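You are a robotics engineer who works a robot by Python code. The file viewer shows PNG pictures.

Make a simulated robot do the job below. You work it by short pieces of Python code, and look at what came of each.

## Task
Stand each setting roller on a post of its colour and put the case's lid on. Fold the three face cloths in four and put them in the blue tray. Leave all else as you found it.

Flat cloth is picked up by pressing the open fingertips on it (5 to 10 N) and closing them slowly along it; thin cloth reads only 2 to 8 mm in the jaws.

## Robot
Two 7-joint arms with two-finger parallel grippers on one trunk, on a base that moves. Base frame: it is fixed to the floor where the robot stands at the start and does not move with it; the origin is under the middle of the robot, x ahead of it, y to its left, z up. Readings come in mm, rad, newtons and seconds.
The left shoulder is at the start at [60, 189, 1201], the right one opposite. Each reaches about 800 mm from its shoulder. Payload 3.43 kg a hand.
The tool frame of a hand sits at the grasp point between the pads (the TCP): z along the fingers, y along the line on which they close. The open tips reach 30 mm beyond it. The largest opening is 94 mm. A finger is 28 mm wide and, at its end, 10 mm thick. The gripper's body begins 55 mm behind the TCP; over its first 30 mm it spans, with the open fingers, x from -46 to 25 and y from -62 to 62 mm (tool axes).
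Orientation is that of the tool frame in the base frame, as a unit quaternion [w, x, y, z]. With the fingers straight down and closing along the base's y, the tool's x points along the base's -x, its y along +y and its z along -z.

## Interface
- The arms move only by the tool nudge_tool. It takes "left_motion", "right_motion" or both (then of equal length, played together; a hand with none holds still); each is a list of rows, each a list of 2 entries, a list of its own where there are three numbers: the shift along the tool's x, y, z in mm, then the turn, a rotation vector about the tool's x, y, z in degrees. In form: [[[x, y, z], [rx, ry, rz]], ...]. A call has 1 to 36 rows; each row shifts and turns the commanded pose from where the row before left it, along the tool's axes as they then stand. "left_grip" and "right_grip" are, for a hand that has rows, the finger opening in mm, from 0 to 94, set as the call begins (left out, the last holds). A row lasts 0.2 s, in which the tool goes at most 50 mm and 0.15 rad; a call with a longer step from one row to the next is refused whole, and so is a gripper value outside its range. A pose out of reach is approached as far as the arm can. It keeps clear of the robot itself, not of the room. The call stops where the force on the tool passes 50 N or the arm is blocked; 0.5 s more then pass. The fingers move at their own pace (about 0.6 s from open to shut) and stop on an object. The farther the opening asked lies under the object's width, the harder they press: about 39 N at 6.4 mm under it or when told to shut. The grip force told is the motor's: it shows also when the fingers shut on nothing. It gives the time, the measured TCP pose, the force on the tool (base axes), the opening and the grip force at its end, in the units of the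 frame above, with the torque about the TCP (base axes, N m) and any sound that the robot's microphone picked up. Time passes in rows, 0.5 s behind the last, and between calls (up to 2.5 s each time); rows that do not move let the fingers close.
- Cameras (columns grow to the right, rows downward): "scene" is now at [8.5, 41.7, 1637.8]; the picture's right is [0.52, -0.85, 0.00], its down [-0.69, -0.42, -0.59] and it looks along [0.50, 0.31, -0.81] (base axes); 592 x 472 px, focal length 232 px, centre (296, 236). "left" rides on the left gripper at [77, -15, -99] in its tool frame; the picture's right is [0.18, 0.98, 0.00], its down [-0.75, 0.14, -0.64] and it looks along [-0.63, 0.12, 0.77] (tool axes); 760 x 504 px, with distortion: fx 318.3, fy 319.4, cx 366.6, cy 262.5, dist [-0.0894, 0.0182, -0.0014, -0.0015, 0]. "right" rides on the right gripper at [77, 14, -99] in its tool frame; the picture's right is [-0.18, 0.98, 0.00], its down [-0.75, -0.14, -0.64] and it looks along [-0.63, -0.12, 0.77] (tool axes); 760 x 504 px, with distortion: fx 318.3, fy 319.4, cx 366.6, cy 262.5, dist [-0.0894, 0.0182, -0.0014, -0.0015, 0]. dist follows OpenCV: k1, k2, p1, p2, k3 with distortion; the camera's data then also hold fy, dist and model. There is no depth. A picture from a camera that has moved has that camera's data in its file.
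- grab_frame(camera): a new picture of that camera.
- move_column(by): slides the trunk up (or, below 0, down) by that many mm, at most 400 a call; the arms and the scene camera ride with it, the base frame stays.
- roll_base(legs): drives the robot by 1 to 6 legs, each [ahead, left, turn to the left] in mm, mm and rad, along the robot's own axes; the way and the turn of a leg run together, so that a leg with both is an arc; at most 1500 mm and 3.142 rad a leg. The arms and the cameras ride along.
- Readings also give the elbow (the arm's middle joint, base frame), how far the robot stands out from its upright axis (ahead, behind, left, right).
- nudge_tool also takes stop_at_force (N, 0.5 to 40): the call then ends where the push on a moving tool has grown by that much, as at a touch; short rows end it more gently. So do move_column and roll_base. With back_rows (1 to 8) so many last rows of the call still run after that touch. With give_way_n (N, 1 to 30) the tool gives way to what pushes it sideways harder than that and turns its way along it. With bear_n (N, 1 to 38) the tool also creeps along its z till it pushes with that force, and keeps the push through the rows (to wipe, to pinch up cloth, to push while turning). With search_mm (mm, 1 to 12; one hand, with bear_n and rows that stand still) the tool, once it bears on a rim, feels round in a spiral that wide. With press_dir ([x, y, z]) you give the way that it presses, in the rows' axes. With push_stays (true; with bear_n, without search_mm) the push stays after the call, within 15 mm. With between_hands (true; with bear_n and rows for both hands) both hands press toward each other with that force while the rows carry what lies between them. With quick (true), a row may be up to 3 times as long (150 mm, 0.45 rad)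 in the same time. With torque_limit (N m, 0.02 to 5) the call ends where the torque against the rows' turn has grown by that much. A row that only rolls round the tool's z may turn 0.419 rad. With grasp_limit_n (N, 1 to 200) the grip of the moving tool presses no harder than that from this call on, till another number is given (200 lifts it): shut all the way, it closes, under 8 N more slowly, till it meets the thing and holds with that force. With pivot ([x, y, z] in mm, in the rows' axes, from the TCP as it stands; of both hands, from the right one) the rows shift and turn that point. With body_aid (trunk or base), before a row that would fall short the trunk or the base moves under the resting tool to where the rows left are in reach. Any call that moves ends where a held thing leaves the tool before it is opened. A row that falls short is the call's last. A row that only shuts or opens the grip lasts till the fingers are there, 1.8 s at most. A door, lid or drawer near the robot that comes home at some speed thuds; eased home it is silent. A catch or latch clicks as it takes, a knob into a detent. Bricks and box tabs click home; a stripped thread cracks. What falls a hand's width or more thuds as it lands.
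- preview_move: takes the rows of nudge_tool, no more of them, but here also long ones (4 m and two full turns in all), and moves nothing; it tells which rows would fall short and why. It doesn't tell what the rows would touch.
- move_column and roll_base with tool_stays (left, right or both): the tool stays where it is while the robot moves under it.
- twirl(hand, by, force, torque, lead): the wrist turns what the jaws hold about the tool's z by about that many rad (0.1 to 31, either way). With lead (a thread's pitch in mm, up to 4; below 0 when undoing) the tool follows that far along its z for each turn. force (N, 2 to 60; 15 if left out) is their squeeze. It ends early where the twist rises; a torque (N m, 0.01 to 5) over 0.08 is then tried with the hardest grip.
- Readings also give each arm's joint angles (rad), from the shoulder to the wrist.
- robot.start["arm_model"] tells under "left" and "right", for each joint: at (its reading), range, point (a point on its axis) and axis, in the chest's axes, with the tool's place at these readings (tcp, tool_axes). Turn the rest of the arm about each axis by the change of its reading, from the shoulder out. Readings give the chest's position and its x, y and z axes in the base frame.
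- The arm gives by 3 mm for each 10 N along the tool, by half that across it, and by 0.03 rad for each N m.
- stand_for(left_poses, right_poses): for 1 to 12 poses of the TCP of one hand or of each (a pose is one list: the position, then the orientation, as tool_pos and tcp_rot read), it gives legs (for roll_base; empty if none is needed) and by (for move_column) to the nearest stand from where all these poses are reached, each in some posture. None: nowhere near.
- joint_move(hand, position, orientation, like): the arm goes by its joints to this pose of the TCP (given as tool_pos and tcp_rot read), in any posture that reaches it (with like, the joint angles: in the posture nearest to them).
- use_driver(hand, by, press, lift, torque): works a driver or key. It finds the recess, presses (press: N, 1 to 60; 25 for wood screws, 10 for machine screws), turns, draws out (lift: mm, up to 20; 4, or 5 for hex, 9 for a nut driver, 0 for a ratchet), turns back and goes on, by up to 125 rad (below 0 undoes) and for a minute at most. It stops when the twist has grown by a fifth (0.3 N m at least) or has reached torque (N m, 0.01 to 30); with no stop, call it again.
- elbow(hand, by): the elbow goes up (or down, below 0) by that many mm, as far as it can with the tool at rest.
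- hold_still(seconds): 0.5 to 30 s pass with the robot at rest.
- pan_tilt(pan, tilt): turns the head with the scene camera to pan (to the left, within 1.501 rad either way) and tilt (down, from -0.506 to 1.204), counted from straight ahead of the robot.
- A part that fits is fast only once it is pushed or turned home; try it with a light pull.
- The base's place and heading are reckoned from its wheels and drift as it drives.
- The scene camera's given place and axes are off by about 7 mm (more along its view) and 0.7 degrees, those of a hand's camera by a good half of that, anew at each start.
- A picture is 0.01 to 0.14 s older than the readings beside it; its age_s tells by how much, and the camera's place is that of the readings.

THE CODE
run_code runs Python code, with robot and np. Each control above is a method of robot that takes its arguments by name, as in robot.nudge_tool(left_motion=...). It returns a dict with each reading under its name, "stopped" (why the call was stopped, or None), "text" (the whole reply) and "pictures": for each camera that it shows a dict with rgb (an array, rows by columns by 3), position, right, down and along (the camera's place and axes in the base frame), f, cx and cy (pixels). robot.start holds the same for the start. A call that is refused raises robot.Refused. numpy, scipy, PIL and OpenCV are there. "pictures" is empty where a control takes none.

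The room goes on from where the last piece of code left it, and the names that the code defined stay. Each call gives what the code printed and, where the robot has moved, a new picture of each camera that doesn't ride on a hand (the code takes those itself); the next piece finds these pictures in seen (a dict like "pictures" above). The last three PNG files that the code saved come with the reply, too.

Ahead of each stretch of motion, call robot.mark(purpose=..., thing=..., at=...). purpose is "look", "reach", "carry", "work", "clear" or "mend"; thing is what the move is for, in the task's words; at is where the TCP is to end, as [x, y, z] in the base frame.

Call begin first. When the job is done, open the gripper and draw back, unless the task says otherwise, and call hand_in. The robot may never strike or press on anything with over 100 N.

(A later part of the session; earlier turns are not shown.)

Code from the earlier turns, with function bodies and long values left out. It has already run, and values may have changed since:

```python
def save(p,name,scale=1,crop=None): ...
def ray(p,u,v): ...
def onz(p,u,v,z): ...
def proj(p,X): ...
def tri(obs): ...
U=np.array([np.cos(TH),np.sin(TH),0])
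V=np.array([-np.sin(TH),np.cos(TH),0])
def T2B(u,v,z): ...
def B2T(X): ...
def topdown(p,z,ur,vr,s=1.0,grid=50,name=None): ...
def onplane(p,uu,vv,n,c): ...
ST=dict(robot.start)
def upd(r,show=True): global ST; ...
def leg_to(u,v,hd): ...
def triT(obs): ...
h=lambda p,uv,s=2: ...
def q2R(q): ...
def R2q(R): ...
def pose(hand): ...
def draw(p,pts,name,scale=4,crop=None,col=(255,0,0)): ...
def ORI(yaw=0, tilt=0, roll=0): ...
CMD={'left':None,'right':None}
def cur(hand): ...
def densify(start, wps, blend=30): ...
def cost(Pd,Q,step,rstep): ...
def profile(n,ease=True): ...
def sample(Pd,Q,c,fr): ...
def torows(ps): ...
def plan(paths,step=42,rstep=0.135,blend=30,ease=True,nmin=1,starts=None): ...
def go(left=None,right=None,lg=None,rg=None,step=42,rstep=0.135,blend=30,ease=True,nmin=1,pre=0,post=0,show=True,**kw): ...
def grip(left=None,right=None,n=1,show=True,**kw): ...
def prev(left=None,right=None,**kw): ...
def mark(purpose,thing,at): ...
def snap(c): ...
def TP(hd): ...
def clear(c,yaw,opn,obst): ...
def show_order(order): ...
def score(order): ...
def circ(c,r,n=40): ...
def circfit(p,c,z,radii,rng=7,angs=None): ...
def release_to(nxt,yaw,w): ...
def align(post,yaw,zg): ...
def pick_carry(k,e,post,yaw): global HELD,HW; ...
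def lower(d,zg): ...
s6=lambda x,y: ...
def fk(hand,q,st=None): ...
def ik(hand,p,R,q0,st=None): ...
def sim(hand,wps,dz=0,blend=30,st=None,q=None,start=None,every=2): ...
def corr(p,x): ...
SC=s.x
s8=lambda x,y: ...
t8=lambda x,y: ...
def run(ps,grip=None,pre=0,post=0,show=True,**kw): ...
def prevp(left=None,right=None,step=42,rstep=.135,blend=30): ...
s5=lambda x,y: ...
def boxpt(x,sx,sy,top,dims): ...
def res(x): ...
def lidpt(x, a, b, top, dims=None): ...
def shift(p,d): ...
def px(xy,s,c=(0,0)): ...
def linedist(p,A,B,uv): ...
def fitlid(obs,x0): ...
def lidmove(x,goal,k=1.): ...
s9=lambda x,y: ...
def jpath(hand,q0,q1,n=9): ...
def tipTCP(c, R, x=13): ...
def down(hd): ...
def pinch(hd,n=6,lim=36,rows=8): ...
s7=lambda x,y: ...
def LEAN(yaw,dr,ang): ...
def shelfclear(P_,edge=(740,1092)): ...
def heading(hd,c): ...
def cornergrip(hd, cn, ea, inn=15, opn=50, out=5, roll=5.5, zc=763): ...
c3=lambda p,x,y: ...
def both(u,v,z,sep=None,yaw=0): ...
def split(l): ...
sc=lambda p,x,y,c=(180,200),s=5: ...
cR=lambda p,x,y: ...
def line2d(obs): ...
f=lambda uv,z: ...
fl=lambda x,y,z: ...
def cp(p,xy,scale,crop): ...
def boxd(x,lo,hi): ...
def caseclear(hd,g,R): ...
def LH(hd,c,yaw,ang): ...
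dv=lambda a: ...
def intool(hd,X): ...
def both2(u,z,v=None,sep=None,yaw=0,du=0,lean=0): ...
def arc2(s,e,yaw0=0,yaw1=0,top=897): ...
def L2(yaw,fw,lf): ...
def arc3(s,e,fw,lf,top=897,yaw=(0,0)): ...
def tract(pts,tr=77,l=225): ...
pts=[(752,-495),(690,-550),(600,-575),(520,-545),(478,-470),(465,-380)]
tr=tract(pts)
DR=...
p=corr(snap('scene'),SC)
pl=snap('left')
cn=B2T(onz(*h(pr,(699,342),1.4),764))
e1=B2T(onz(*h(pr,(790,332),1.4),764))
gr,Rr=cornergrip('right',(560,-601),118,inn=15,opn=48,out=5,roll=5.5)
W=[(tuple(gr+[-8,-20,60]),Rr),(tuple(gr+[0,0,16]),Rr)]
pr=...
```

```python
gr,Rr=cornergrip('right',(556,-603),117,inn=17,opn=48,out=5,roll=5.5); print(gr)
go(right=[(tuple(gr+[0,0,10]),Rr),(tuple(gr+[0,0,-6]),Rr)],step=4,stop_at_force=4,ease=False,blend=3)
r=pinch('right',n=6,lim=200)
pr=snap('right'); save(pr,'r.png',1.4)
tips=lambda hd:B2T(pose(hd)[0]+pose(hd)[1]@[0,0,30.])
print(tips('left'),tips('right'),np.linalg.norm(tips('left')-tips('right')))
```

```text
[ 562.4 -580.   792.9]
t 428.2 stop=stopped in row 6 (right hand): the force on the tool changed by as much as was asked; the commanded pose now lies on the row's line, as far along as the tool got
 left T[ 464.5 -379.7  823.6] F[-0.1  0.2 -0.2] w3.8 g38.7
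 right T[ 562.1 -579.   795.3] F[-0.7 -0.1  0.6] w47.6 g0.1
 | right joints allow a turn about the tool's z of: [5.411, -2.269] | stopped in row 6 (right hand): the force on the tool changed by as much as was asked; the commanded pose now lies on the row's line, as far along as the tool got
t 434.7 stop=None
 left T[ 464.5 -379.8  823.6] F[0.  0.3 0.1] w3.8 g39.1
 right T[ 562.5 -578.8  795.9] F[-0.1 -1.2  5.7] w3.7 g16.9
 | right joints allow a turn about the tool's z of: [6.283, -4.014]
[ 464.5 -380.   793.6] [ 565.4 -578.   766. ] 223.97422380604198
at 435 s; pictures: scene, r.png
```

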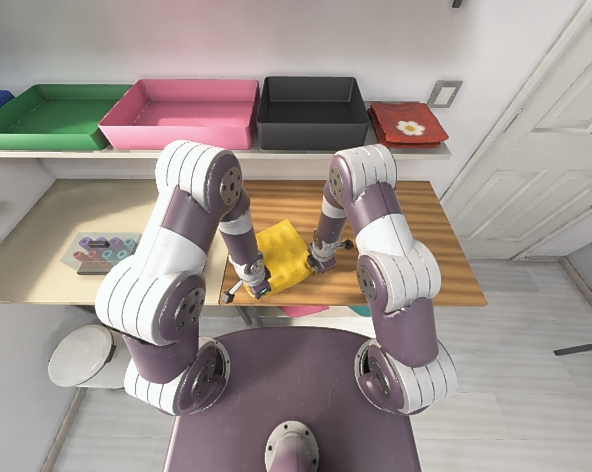

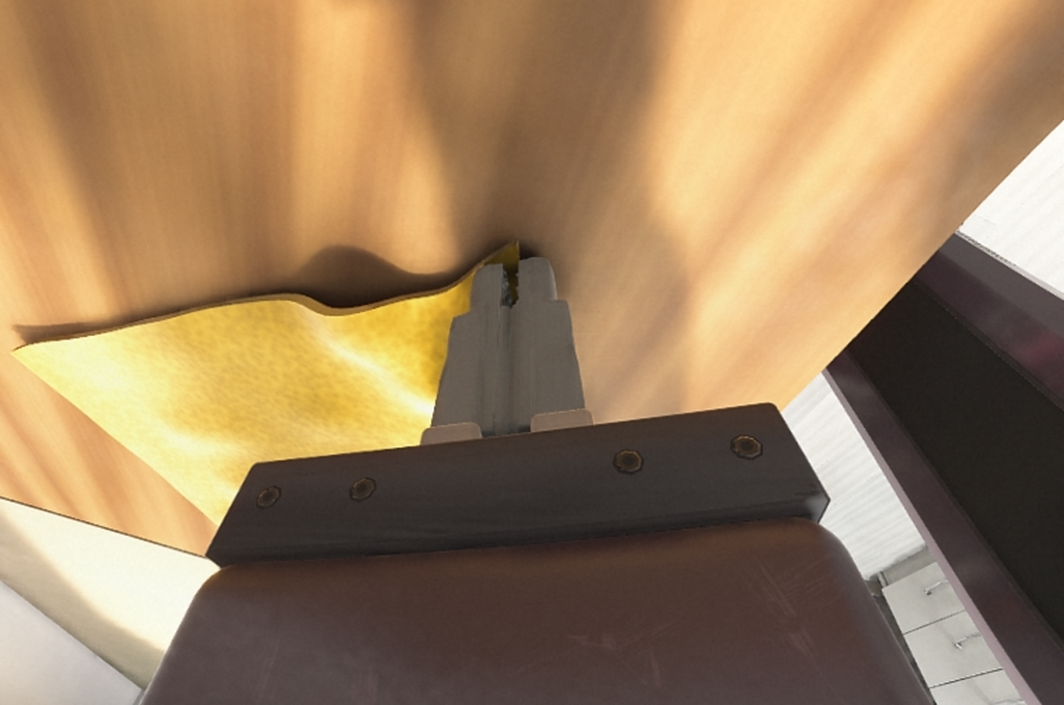

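```python
pr=snap('right'); save(pr,'r.png',8,(280,150,420,260))
```

```text
at 435 s; pictures: r.png
```

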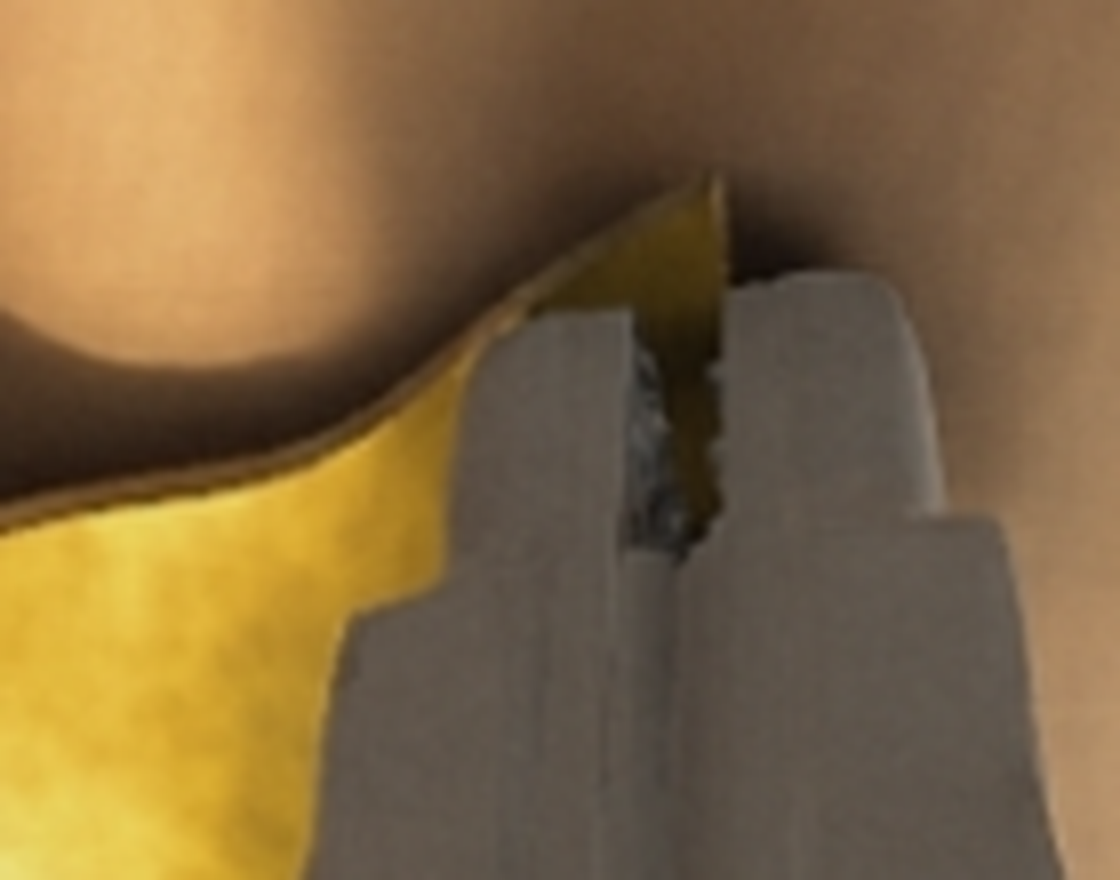

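```python
mark('work','yellow face cloth',(530,-592,850))
L=[((472,-378,850),ORI(-68))];R_=[((535,-592,850),ORI(106))]
go(left=L,right=R_,step=20)
pr=snap('right'); save(pr,'r.png',2.5,(130,80,560,330))
pl=snap('left'); save(pl,'l.png',2.5,(230,80,700,330))
p=corr(snap('scene'),SC); topdown(p,763,(420,850),(-750,-200),2,50,'t.png')
```

```text
t 436.3 stop=None
 left T[ 470.7 -377.9  849. ] F[ 0.1  0.2 -0.1] w3.8 g38.5
 right T[ 534.8 -593.   847.8] F[-0.2  0.2 -0.1] w2.9 g14.0
 | left joints allow a turn about the tool's z of: [4.887, -6.283] | right joints allow a turn about the tool's z of: [4.538, -1.396]
at 436 s; pictures: scene, r.png, l.png, t.png
```

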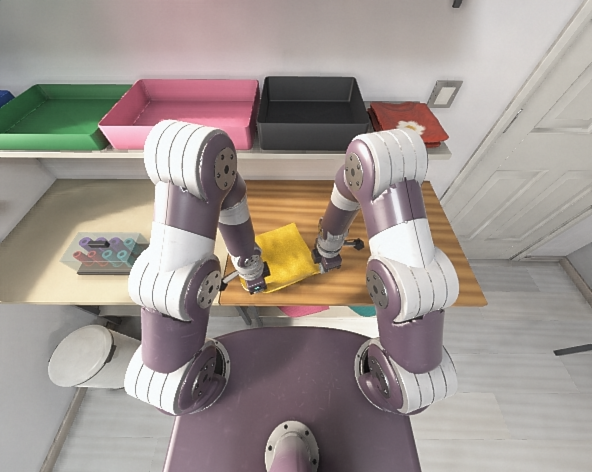

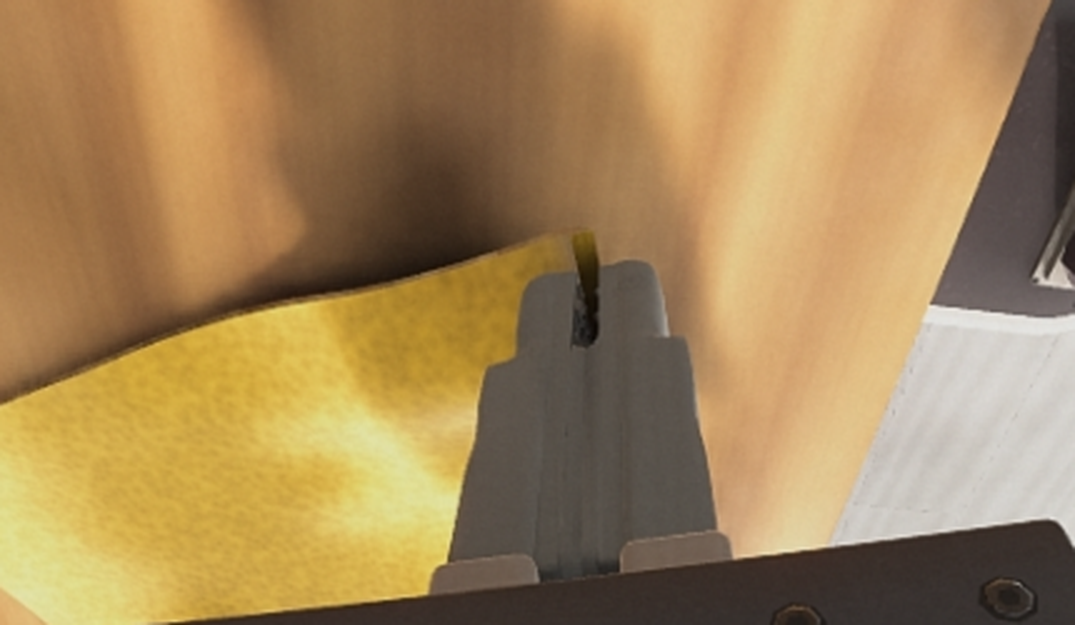

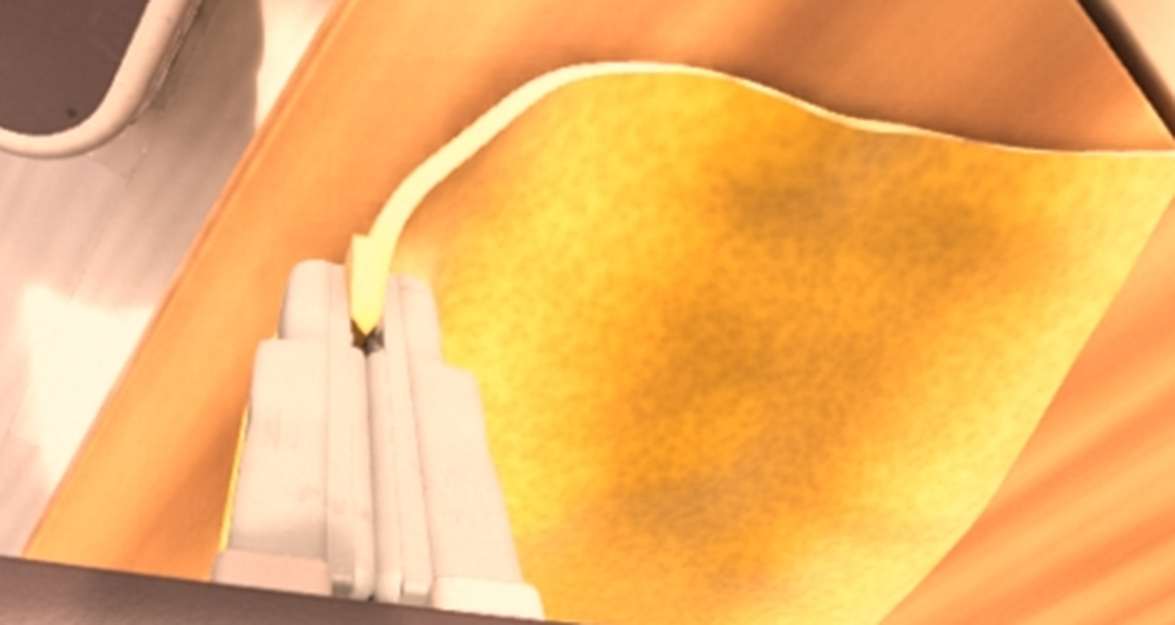

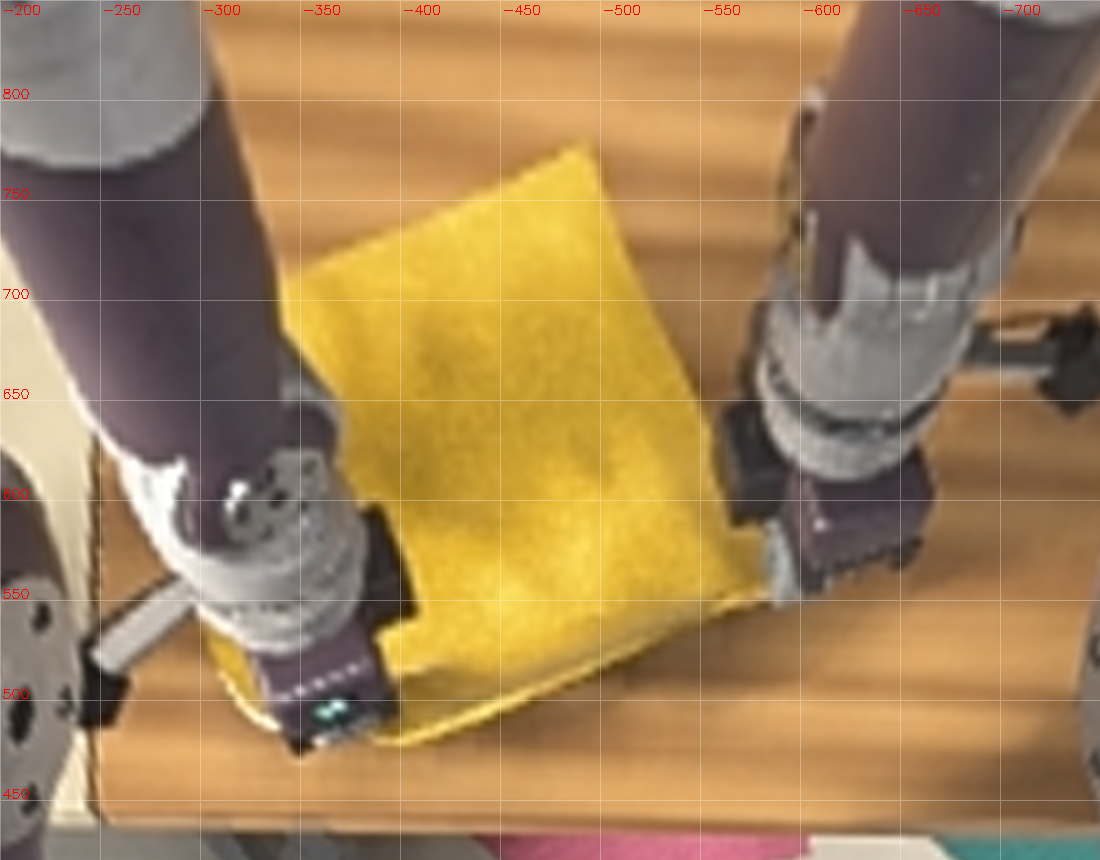

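```python
V0=-495;SEP3=226
def both3(u,z,dz=22,du=0,v=None,sep=None):
    v=V0 if v is None else v; s=(sep or SEP3)/2
    return ((u,v+s,z),ORI(-90)),((u+du,v-s,z+dz),ORI(90))
L,R_=split([both3(475,940),both3(462,1058)])
L2_,R2_=split([both3(472,1030),both3(495,1014),both3(540,998),both3(595,950),both3(660,888),both3(635,878,18),both3(605,858,12),both3(592,842,6)])
sim('left',L+L2_,every=3);print();sim('right',R_+R2_,every=3)
prevp(left=L+L2_,right=R_+R2_)
```

```text
[ 472. -378.  850.] err 1 q [-30  67  -7 254 -54   0 -34] elb [ 436.1 -367.3 1324.7] wr [ 470.9 -378.3 1054.4] shelf 206
[ 474.1 -381.5  933.5] err 0 q [ -30   38  -12  254    0   35 -117] elb [ 355.6 -342.3 1380.9] wr [ 474.2 -381.5 1138.5] shelf 218
[ 465.4 -382.  1048.1] err 0 q [ -32   11  -28  247    0   84 -124] elb [ 253.9 -308.8 1408.7] wr [ 465.5 -382.  1253.1] shelf 229
[ 561.1 -382.   979.6] err 0 q [ -22   47  -22  222    0   67 -133] elb [ 371.4 -335.4 1375. ] wr [ 561.1 -382.  1184.6] shelf 131
[ 650.2 -382.   897.3] err 0 q [ -18   84  -21  188    0   63 -138] elb [ 466.7 -346.5 1300.9] wr [ 650.3 -382.  1102.3] shelf 42
[ 592. -382.  842.] err 0 q [ -21   83  -10  208    0   34 -135] elb [ 472.9 -355.3 1290.8] wr [ 592.1 -382.  1047. ] shelf 107

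[ 535. -592.  850.] err 0 q [ -29   65    8  218    0   23 -158] elb [ 442.8 -617.7 1310.4] wr [ 534.9 -592.  1055. ] shelf 160
[ 487.7 -604.6  938.4] err 0 q [ -29   32    1  240    0   41 -136] elb [ 353.5 -642.1 1377.8] wr [ 487.6 -604.6 1143.4] shelf 204
[ 464.9 -608.  1054.1] err 0 q [ -30    4  -16  239    0   86 -129] elb [ 245.9 -671.7 1408.8] wr [ 464.8 -608.  1259.1] shelf 230
[ 541.4 -608.  1016.5] err 0 q [ -23   31  -13  218    0   78 -135] elb [ 331.8 -654.4 1389.7] wr [ 541.3 -608.  1221.5] shelf 151
[ 630.6 -608.   938.1] err 0 q [ -19   67  -10  188    0   70 -140] elb [ 433.4 -642.1 1328.4] wr [ 630.5 -608.  1143.1] shelf 62
[ 600.4 -608.   861.4] err 0 q [ -20   74    0  197    0   42 -139] elb [ 460.  -634.3 1298.7] wr [ 600.4 -608.  1066.4] shelf 94
[ 592. -608.  848.] err 0 q [ -20   75    2  199    0   37 -138] elb [ 464.3 -632.4 1292.7] wr [ 591.9 -608.  1053. ] shelf 105
16 rows: left hand would fall short: row 2, 3, 4, 5, 6, 10, 12, 13 (row 2: joint 4, 5 at its end (1 is at the shoulder); short by 21.0 mm and 0.087 rad; another posture of the arm reaches the last pose; with body_aid the robot looks for a place from which the rows are in reach)
at 436 s; pictures: scene
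```

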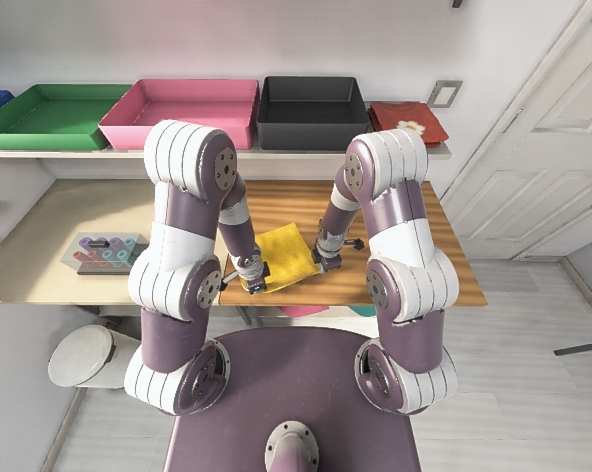

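```python
print(ST['left_joint angles'],ST['right_joint angles'])
res={}
for dr,an,u1 in ((160,5,482),(160,8,490),(130,6,485),(190,6,485),(160,0,500)):
    La=[((u1,-379,875),LEAN(-74,dr,an)),((u1,-382,945),LEAN(-86,dr,an/2)),both3(462,1058)[0]]
    Ra=[((522,-598,880),ORI(101)),((u1+8,-607,965),ORI(92)),both3(462,1058)[1]]
    print(dr,an,u1,end=' ');res[(dr,an,u1)]=(La,Ra,prevp(left=La+L2_,right=Ra+R2_))
```

```text
[-0.295, 0.681, -0.099, 2.559, -0.613, -0.007, -0.265] [-0.283, 0.646, 0.087, 2.189, 0.0, 0.216, -1.585]
160 5 482 16 rows: left hand would fall short: row 1, 2 (row 1: joint 4 at its end (1 is at the shoulder); short by 17.0 mm and 0.07 rad; another posture of the arm reaches the last pose; with body_aid the robot looks for a place from which the rows are in reach)
160 8 490 16 rows: left hand would fall short: row 1, 2 (row 1: joint 4 at its end (1 is at the shoulder); short by 17.0 mm and 0.07 rad; another posture of the arm reaches the last pose; with body_aid the robot looks for a place from which the rows are in reach)
130 6 485 16 rows: left hand would fall short: row 1, 2 (row 1: joint 4 at its end (1 is at the shoulder); short by 17.0 mm and 0.07 rad; another posture of the arm reaches the last pose; with body_aid the robot looks for a place from which the rows are in reach)
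190 6 485 16 rows: left hand would fall short: row 1, 2 (row 1: joint 4 at its end (1 is at the shoulder); short by 17.0 mm and 0.07 rad; another posture of the arm reaches the last pose; with body_aid the robot looks for a place from which the rows are in reach)
160 0 500 16 rows: left hand would fall short: row 2, 3, 4, 5, 6, 10, 12, 13 (row 2: joint 4, 5 at its end (1 is at the shoulder); short by 39.0 mm and 0.122 rad; another posture of the arm reaches the last pose; with body_aid the robot looks for a place from which the rows are in reach)
at 436 s; pictures: scene
```

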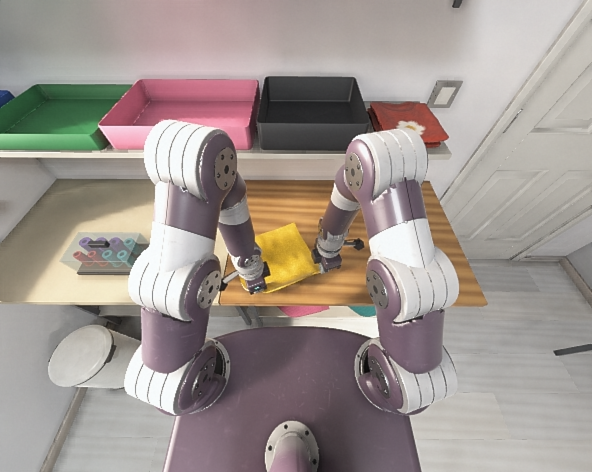

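```python
r=upd(robot.elbow(hand='left',by=-30)); CMD['left']=None
print(r['text'][:200]);print(ST['left_joint angles'],B2T(ST['left_elbow']))
L,R_=split([both3(478,940),both3(462,1058)])
prevp(left=L+L2_,right=R_+R2_)
```

```text
t 436.7 stop=None
 left T[ 470.8 -377.8  849. ] F[0.3 0.3 0. ] w3.8 g39.0
 right T[ 534.8 -592.9  847.7] F[-0.1  0.2 -0.1] w2.9 g13.8
 | left hand out of reach, approached as far as the arm can: row 1
t: 436.7
left_tool_pos: [579.6, -168.7, 849.0]
left_tcp_rot: [0.003, 0.387, 0.922, -0.001]
left_wrist_force: [0.3, 0.3, 0.0]
left_moment: [-0.04, 0.05, 0.11]
left_gripper_width: 3.8
left_grip_force: 3
[-0.295, 0.681, -0.098, 2.559, -0.613, -0.007, -0.265] [ 436.2 -366.  1324.9]
16 rows: left hand would fall short: row 2, 3, 4, 5, 6, 9, 11, 13 (row 2: joint 4, 5 at its end (1 is at the shoulder); short by 21.0 mm and 0.087 rad; another posture of the arm reaches the last pose; with body_aid the robot looks for a place from which the rows are in reach)
at 437 s; pictures: scene
```

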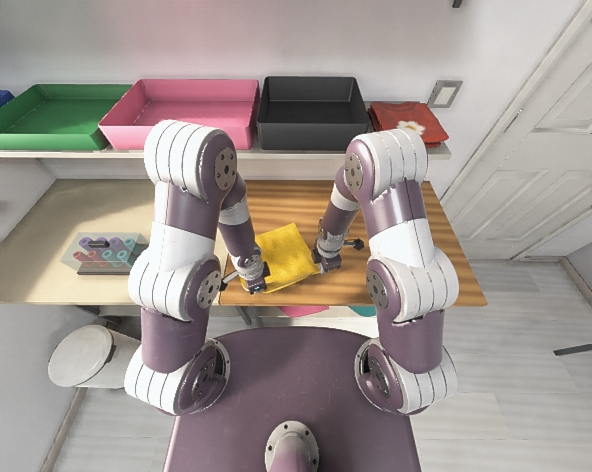

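```python
q=np.array(ST['left_joint angles']); st=dict(ST); st['chest position']=np.array(ST['chest position'])
P_,R0_=fk('left',q,st); q2=q.copy(); q2[5]+=.1; P2_,R1_=fk('left',q2,st)
zz=R1_[:,2]-R0_[:,2]; dr=np.degrees(np.arctan2(zz@V,zz@U)); print(dr,B2T(P_[-1]),B2T(P2_[-1]))
res={}
for an,u1,z1 in ((5,470,855),(6,478,858),(8,476,862),(4,485,852)):
    La=[((u1,-378+an*1.5,z1),LEAN(-68,dr,an)),((482,-378,900),LEAN(-78,dr,an*.8)),((480,-382,955),LEAN(-87,dr,an*.3)),both3(462,1058)[0]]
    print(an,u1,z1,end=' ')
    ok=prevp(left=La,step=20,blend=5);res[(an,u1,z1)]=La
```

```text
126.99250932710423 [ 469.5 -378.2  849.8] [ 457.2 -361.8  850.7]
5 470 855 13 rows: every row is in reach
6 478 858 13 rows: every row is in reach
8 476 862 13 rows: every row is in reach
4 485 852 13 rows: every row is in reach
at 437 s; pictures: scene
```

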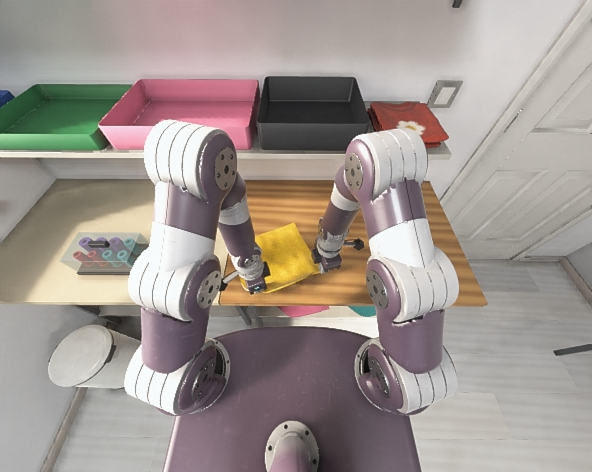

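```python
La=res[(6,478,858)]
Ra=[((533,-586,860),ORI(105)),((512,-596,912),ORI(99)),((487,-605,975),ORI(92)),both3(462,1058)[1]]
ps=plan({'left':La,'right':Ra},20,.135,8)
print([int(np.linalg.norm((a[0]+a[1]@[0,0,30.])-(b[0]+b[1]@[0,0,30.]))) for a,b in zip(ps['left'],ps['right'])])
ok=prevp(left=La,right=Ra,step=20,blend=8); ok2=prevp(left=La+L2_,right=Ra+R2_,step=20,blend=8)
if ok:
    mark('work','yellow face cloth',La[-1][0])
    go(left=La,right=Ra,step=22,blend=8)
    print(ST['left_joint angles'],ST['right_joint angles'],ST['chest position'])
    p=corr(snap('scene'),SC); topdown(p,785,(380,700),(-750,-240),2.2,50,'t.png')
    pl=snap('left'); save(pl,'l.png',1.3)
    pr=snap('right'); save(pr,'r.png',1.3)
```

```text
[223, 223, 225, 223, 222, 222, 222, 223, 224, 224, 225, 225, 226, 226, 227]
14 rows: every row is in reach
31 rows: every row is in reach
t 440.6 stop=None
 left T[ 463.  -382.7 1058.3] F[ 0.2  0.2 -0.4] w3.8 g39.1
 right T[ 462.5 -608.9 1077. ] F[-0.2  0.2 -0.2] w2.8 g12.8
 | left joints allow a turn about the tool's z of: [1.745, -4.189] | right joints allow a turn about the tool's z of: [4.189, -1.571]
[-0.325, 0.138, -0.4, 2.508, 0.003, 0.895, -1.229] [-0.293, -0.007, -0.168, 2.349, 0.005, 0.965, -1.295] [341.0, -386.2, 1086.0]
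at 443 s; pictures: scene, t.png, l.png, r.png
```

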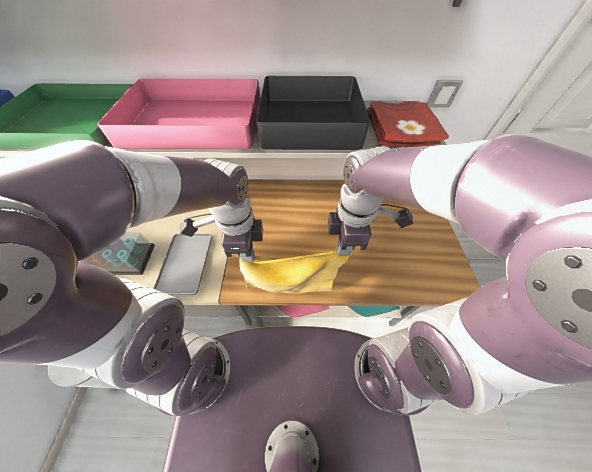

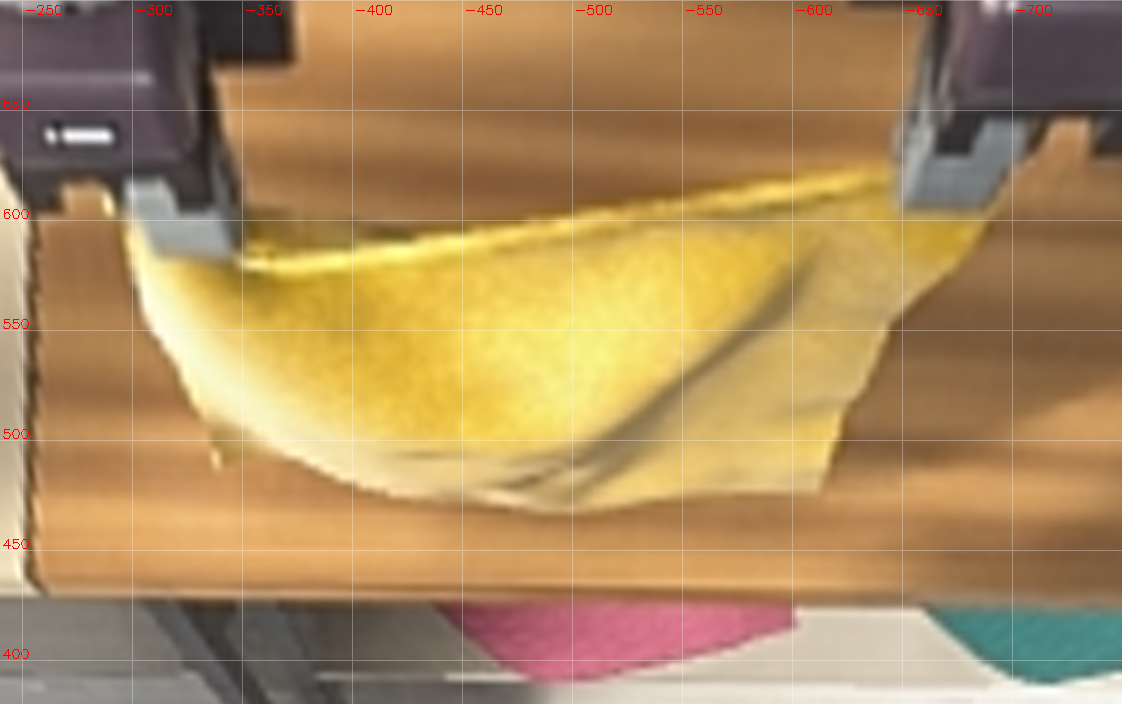

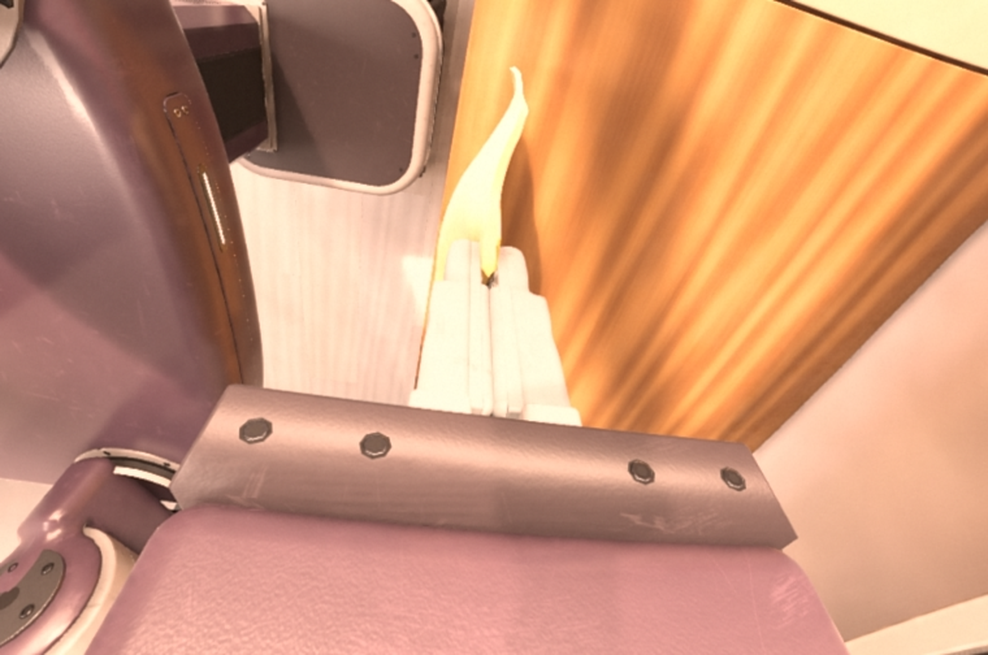

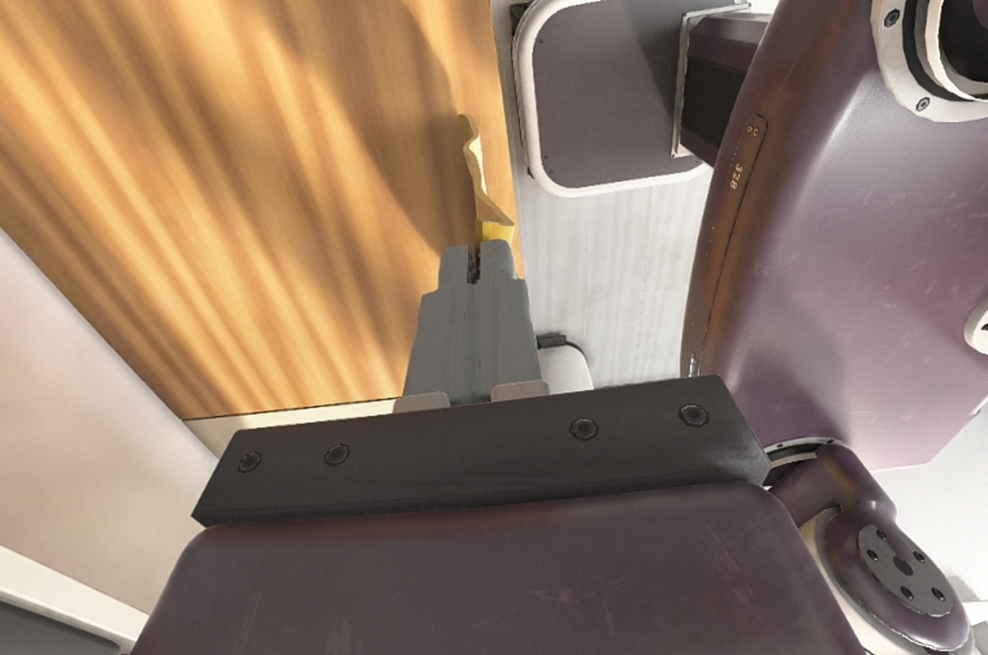

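```python
hp=lambda u,v,z:(p,)+tuple(proj(p,T2B(u,v,z))[0])
print(triT([hp(488,-337,785),h(pl,(514,68),1.3)]))
print(triT([hp(476,-613,785),h(pr,(464,115),1.3)]))
```

```text
(array([ 484.1, -338.2,  792.8]), [0.8, 0.8])
(array([ 472.9, -613.5,  789.2]), [1.8, 1.8])
at 443 s; pictures: none, as the robot has not moved
```

```python
L2_,R2_=split([both3(470,1038,20),both3(492,1022,20),both3(538,1005,20),both3(595,955,20),both3(670,890,20),both3(640,878,16,v=-490),both3(605,856,10,du=-8,v=-484),both3(595,840,6,du=-15,v=-480)])
if prevp(left=L2_,right=R2_,step=22,blend=16):
    mark('work','yellow face cloth',L2_[-1][0])
    go(left=L2_,right=R2_,step=22,blend=16)
    print(ST['left_joint angles'],ST['right_joint angles'])
    p=corr(snap('scene'),SC); topdown(p,763,(450,760),(-720,-250),2.4,50,'t.png')
    pl=snap('left'); save(pl,'l.png',1.3)
    pr=snap('right'); save(pr,'r.png',1.3)
```

```text
19 rows: every row is in reach
t 447.2 stop=None
 left T[ 595.9 -368.   839.9] F[-0.1  0.5  0. ] w3.8 g39.1
 right T[ 580.7 -593.7  843.5] F[-0.1 -0.1 -0.1] w2.6 g12.7
 | left joints allow a turn about the tool's z of: [1.571, -4.363] | right joints allow a turn about the tool's z of: [4.363, -1.571]
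[-0.166, 0.846, -0.141, 2.1, 0.01, 0.337, -1.393] [-0.244, 0.693, 0.119, 1.984, 0.017, 0.342, -1.36]
at 447 s; pictures: scene, t.png, l.png, r.png
```

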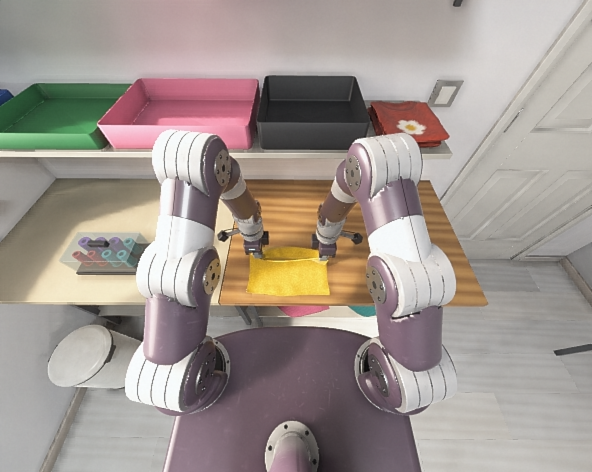

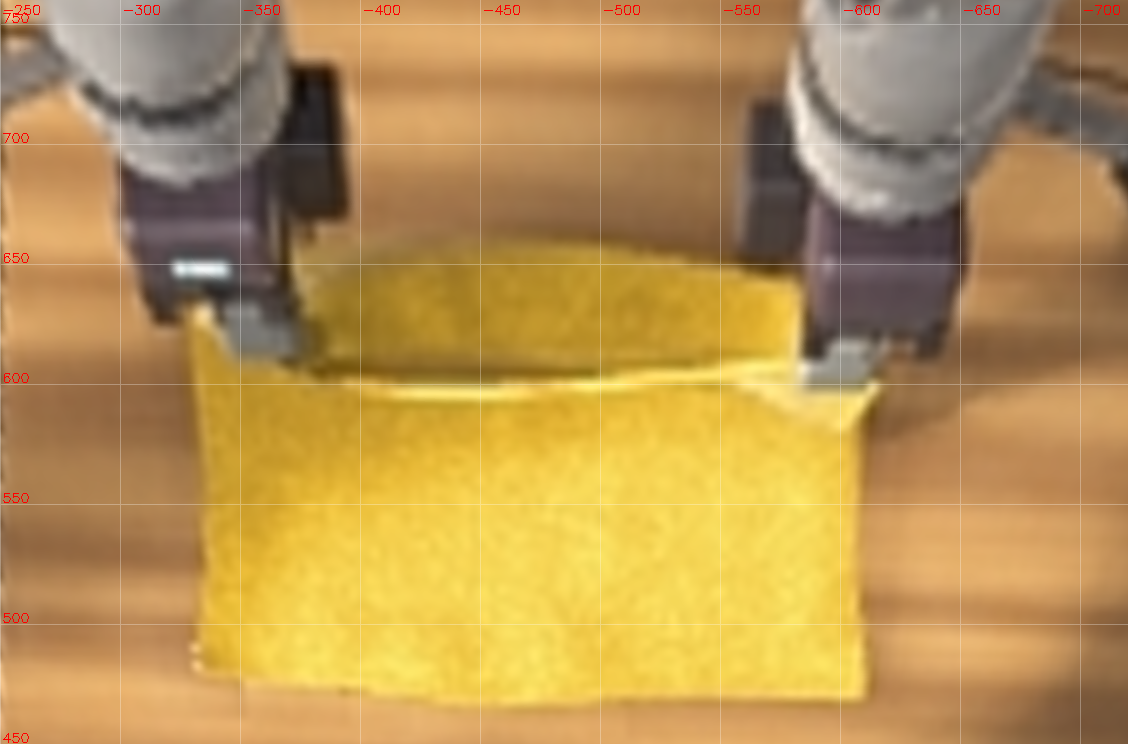

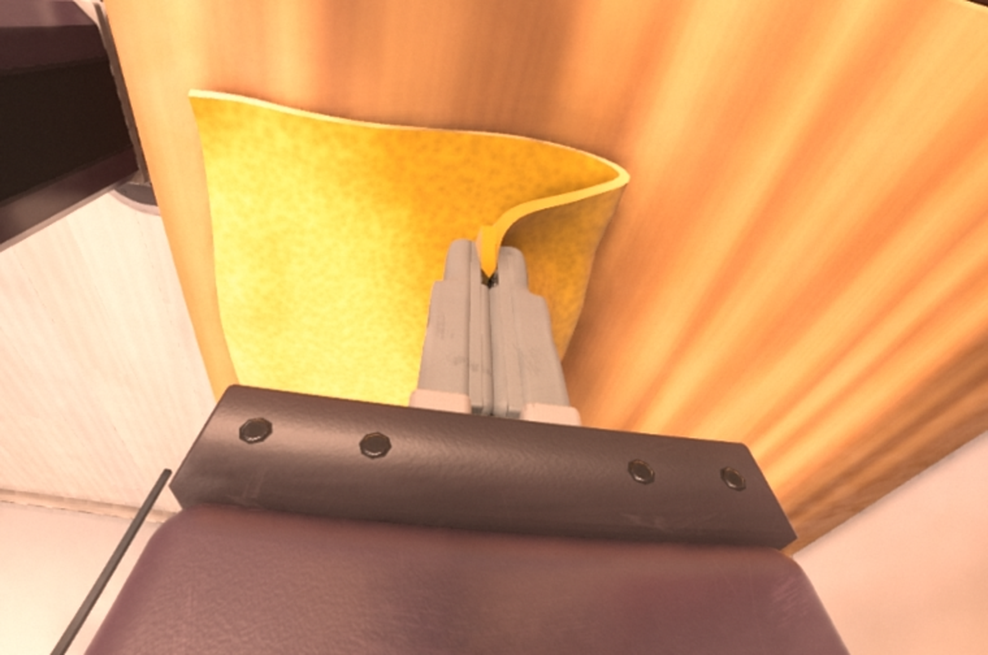

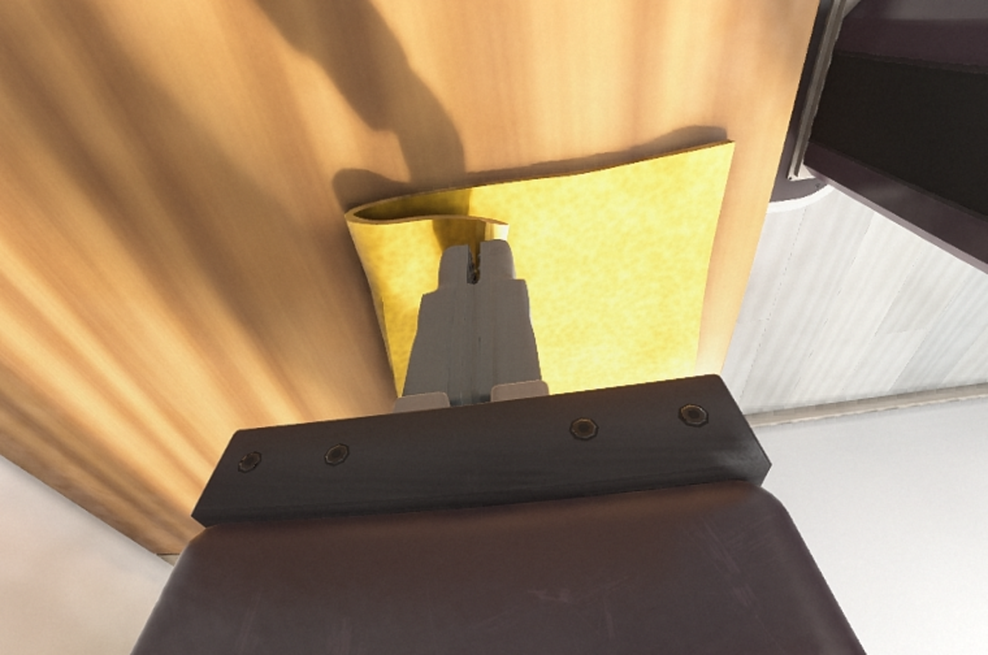

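```python
print(B2T(onz(*h(pl,(190,93),1.3),764)),B2T(onz(*h(pr,(733,143),1.3),764)))
L=[((550,-362,842),ORI(-91)),((522,-359,824),ORI(-93)),((514,-359,803),ORI(-93))]
R_=[((528,-591,842),ORI(89)),((490,-589,824),ORI(87)),((480,-589,805),ORI(87))]
if prevp(left=L,right=R_,step=18,blend=12):
    mark('work','yellow face cloth',L[-1][0])
    go(left=L,right=R_,step=18,blend=12)
    print(ST['left_joint angles'],ST['right_joint angles'])
    p=corr(snap('scene'),SC); topdown(p,766,(420,700),(-720,-250),2.4,50,'t.png')
    pl=snap('left'); save(pl,'l.png',2.5,(230,80,700,330))
    pr=snap('right'); save(pr,'r.png',2.5,(60,80,530,330))
```

```text
[ 478.1 -335.1  764. ] [ 467.3 -609.5  764. ]
8 rows: every row is in reach
t 449.3 stop=None
 left T[ 515.1 -359.5  803.9] F[0.5 0.1 2.6] w3.8 g39.5
 right T[ 480.2 -588.5  803.4] F[0.  0.6 1.9] w2.8 g13.0
 | left joints allow a turn about the tool's z of: [4.363, -6.283] | right joints allow a turn about the tool's z of: [6.283, -4.538]
[-0.19, 0.838, -0.052, 2.351, 0.028, 0.005, -1.44] [-0.351, 0.545, 0.45, 2.142, 0.012, 0.007, -1.196]
at 449 s; pictures: scene, t.png, l.png, r.png
```

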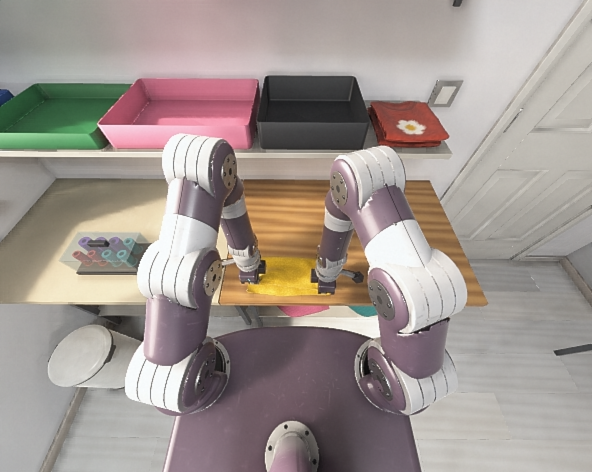

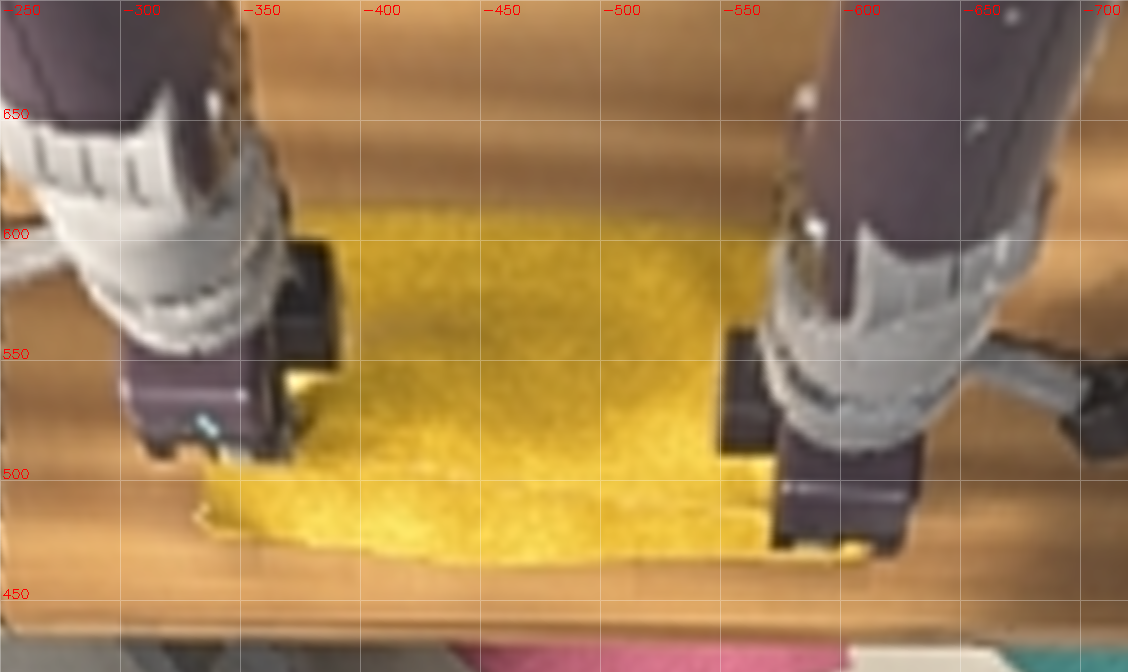

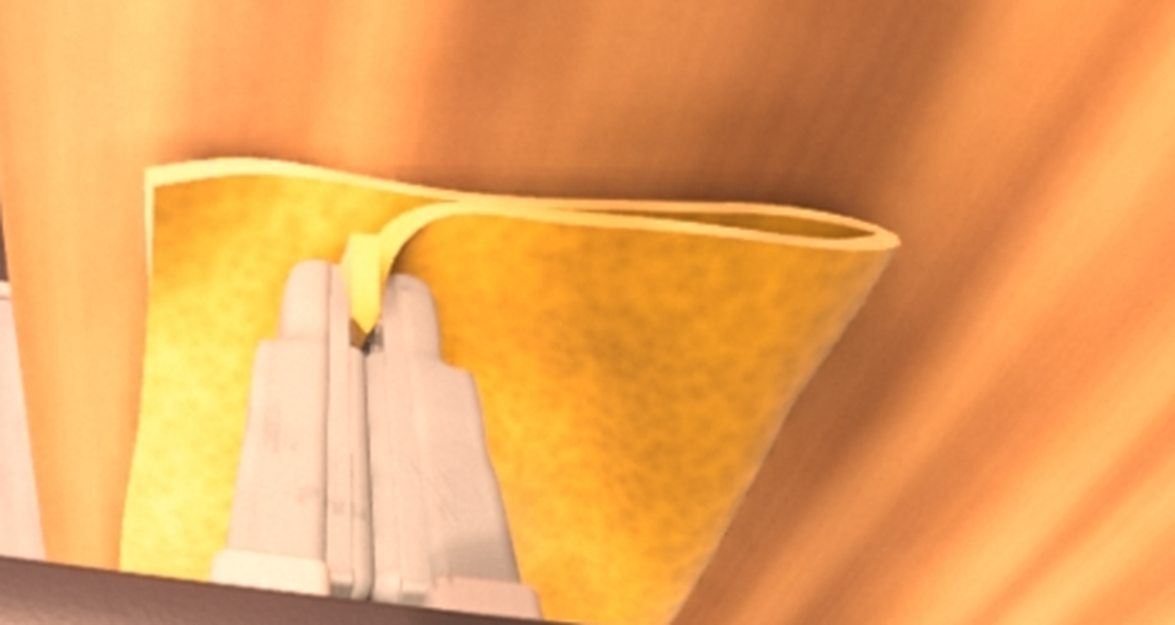

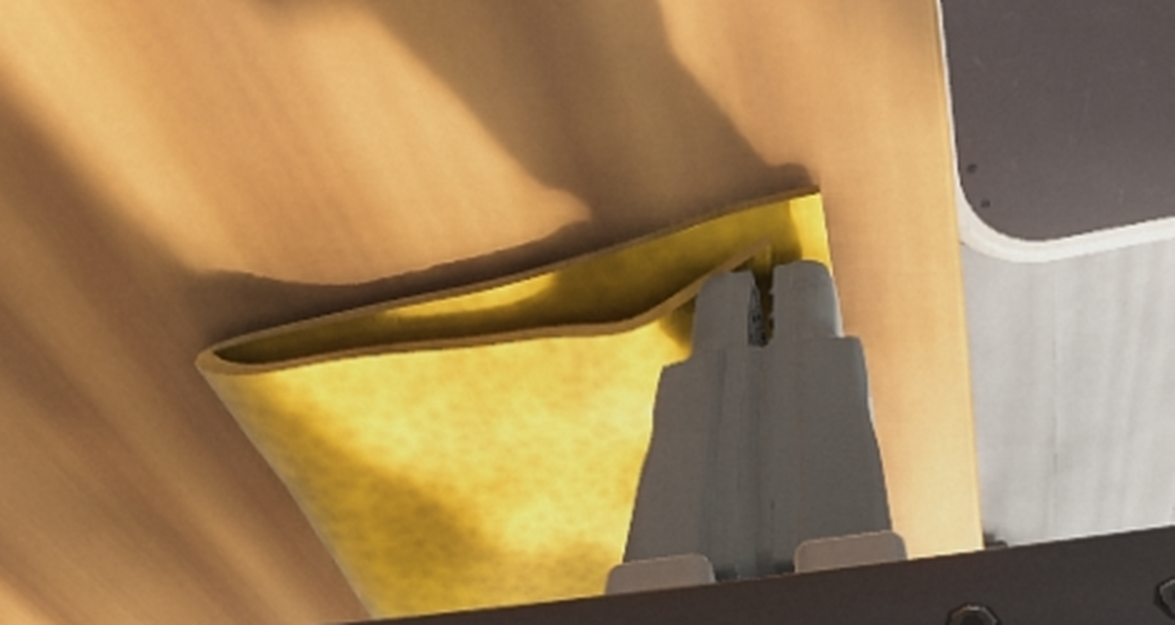

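```python
L=[((511,-359,805),ORI(-93))];R_=[((470,-589,806),ORI(87))]
go(left=L,right=R_,step=8)
mark('clear','yellow face cloth',(520,-170,915))
L=[((495,-359,808),ORI(-93)),((492,-355,850),LEAN(-90,170,3)),((520,-170,915),ORI(0))]
R_=[((462,-589,810),ORI(87)),((470,-591,852),LEAN(80,190,3)),((525,-592,862),LEAN(0,120,5))]
if prevp(left=L,right=R_,step=34,blend=12):
    grip(left=36,right=30,n=1)
    go(left=L,right=R_,lg=70,rg=54,step=34,blend=12,rstep=.145)
print(ST['left_joint angles'],ST['right_joint angles'])
p=corr(snap('scene'),SC); topdown(p,768,(420,700),(-720,-250),2.4,50,'t.png')
pr=snap('right'); save(pr,'r.png',1.4); topdown(pr,767,(440,640),(-660,-460),4.5,20,'t2.png')
```

```text
t 450.1 stop=None
 left T[ 511.8 -359.6  805.2] F[ 0.5 -0.6  1. ] w3.8 g39.4
 right T[ 470.1 -589.4  803.9] F[0.  1.3 1.6] w2.8 g13.4
 | left joints allow a turn about the tool's z of: [4.363, -6.283] | right joints allow a turn about the tool's z of: [6.283, -4.538]
15 rows: every row is in reach
t 450.7 stop=None
 left T[ 512.3 -359.5  804.8] F[ 0.   0.6 -0.1] w35.8 g0.1
 right T[ 469.8 -589.4  804.2] F[-0.1 -0.1  0. ] w29.8 g0.0
 | left joints allow a turn about the tool's z of: [4.363, -6.283] | right joints allow a turn about the tool's z of: [6.283, -4.538]
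t 454.6 stop=None
 left T[ 521.2 -170.1  914.7] F[ 0.   0.5 -0.1] w69.8 g0.0
 right T[ 525.8 -592.5  860.3] F[ 0.1  0.  -0.1] w53.8 g0.1
 | left joints allow a turn about the tool's z of: [2.618, -3.316] | right joints allow a turn about the tool's z of: [2.967, -2.967]
[0.436, 0.548, -0.178, 2.337, 0.002, 0.435, -0.421] [-0.234, 0.431, 0.353, 2.051, 0.257, 0.344, -0.026]
at 455 s; pictures: scene, t.png, r.png, t2.png
```

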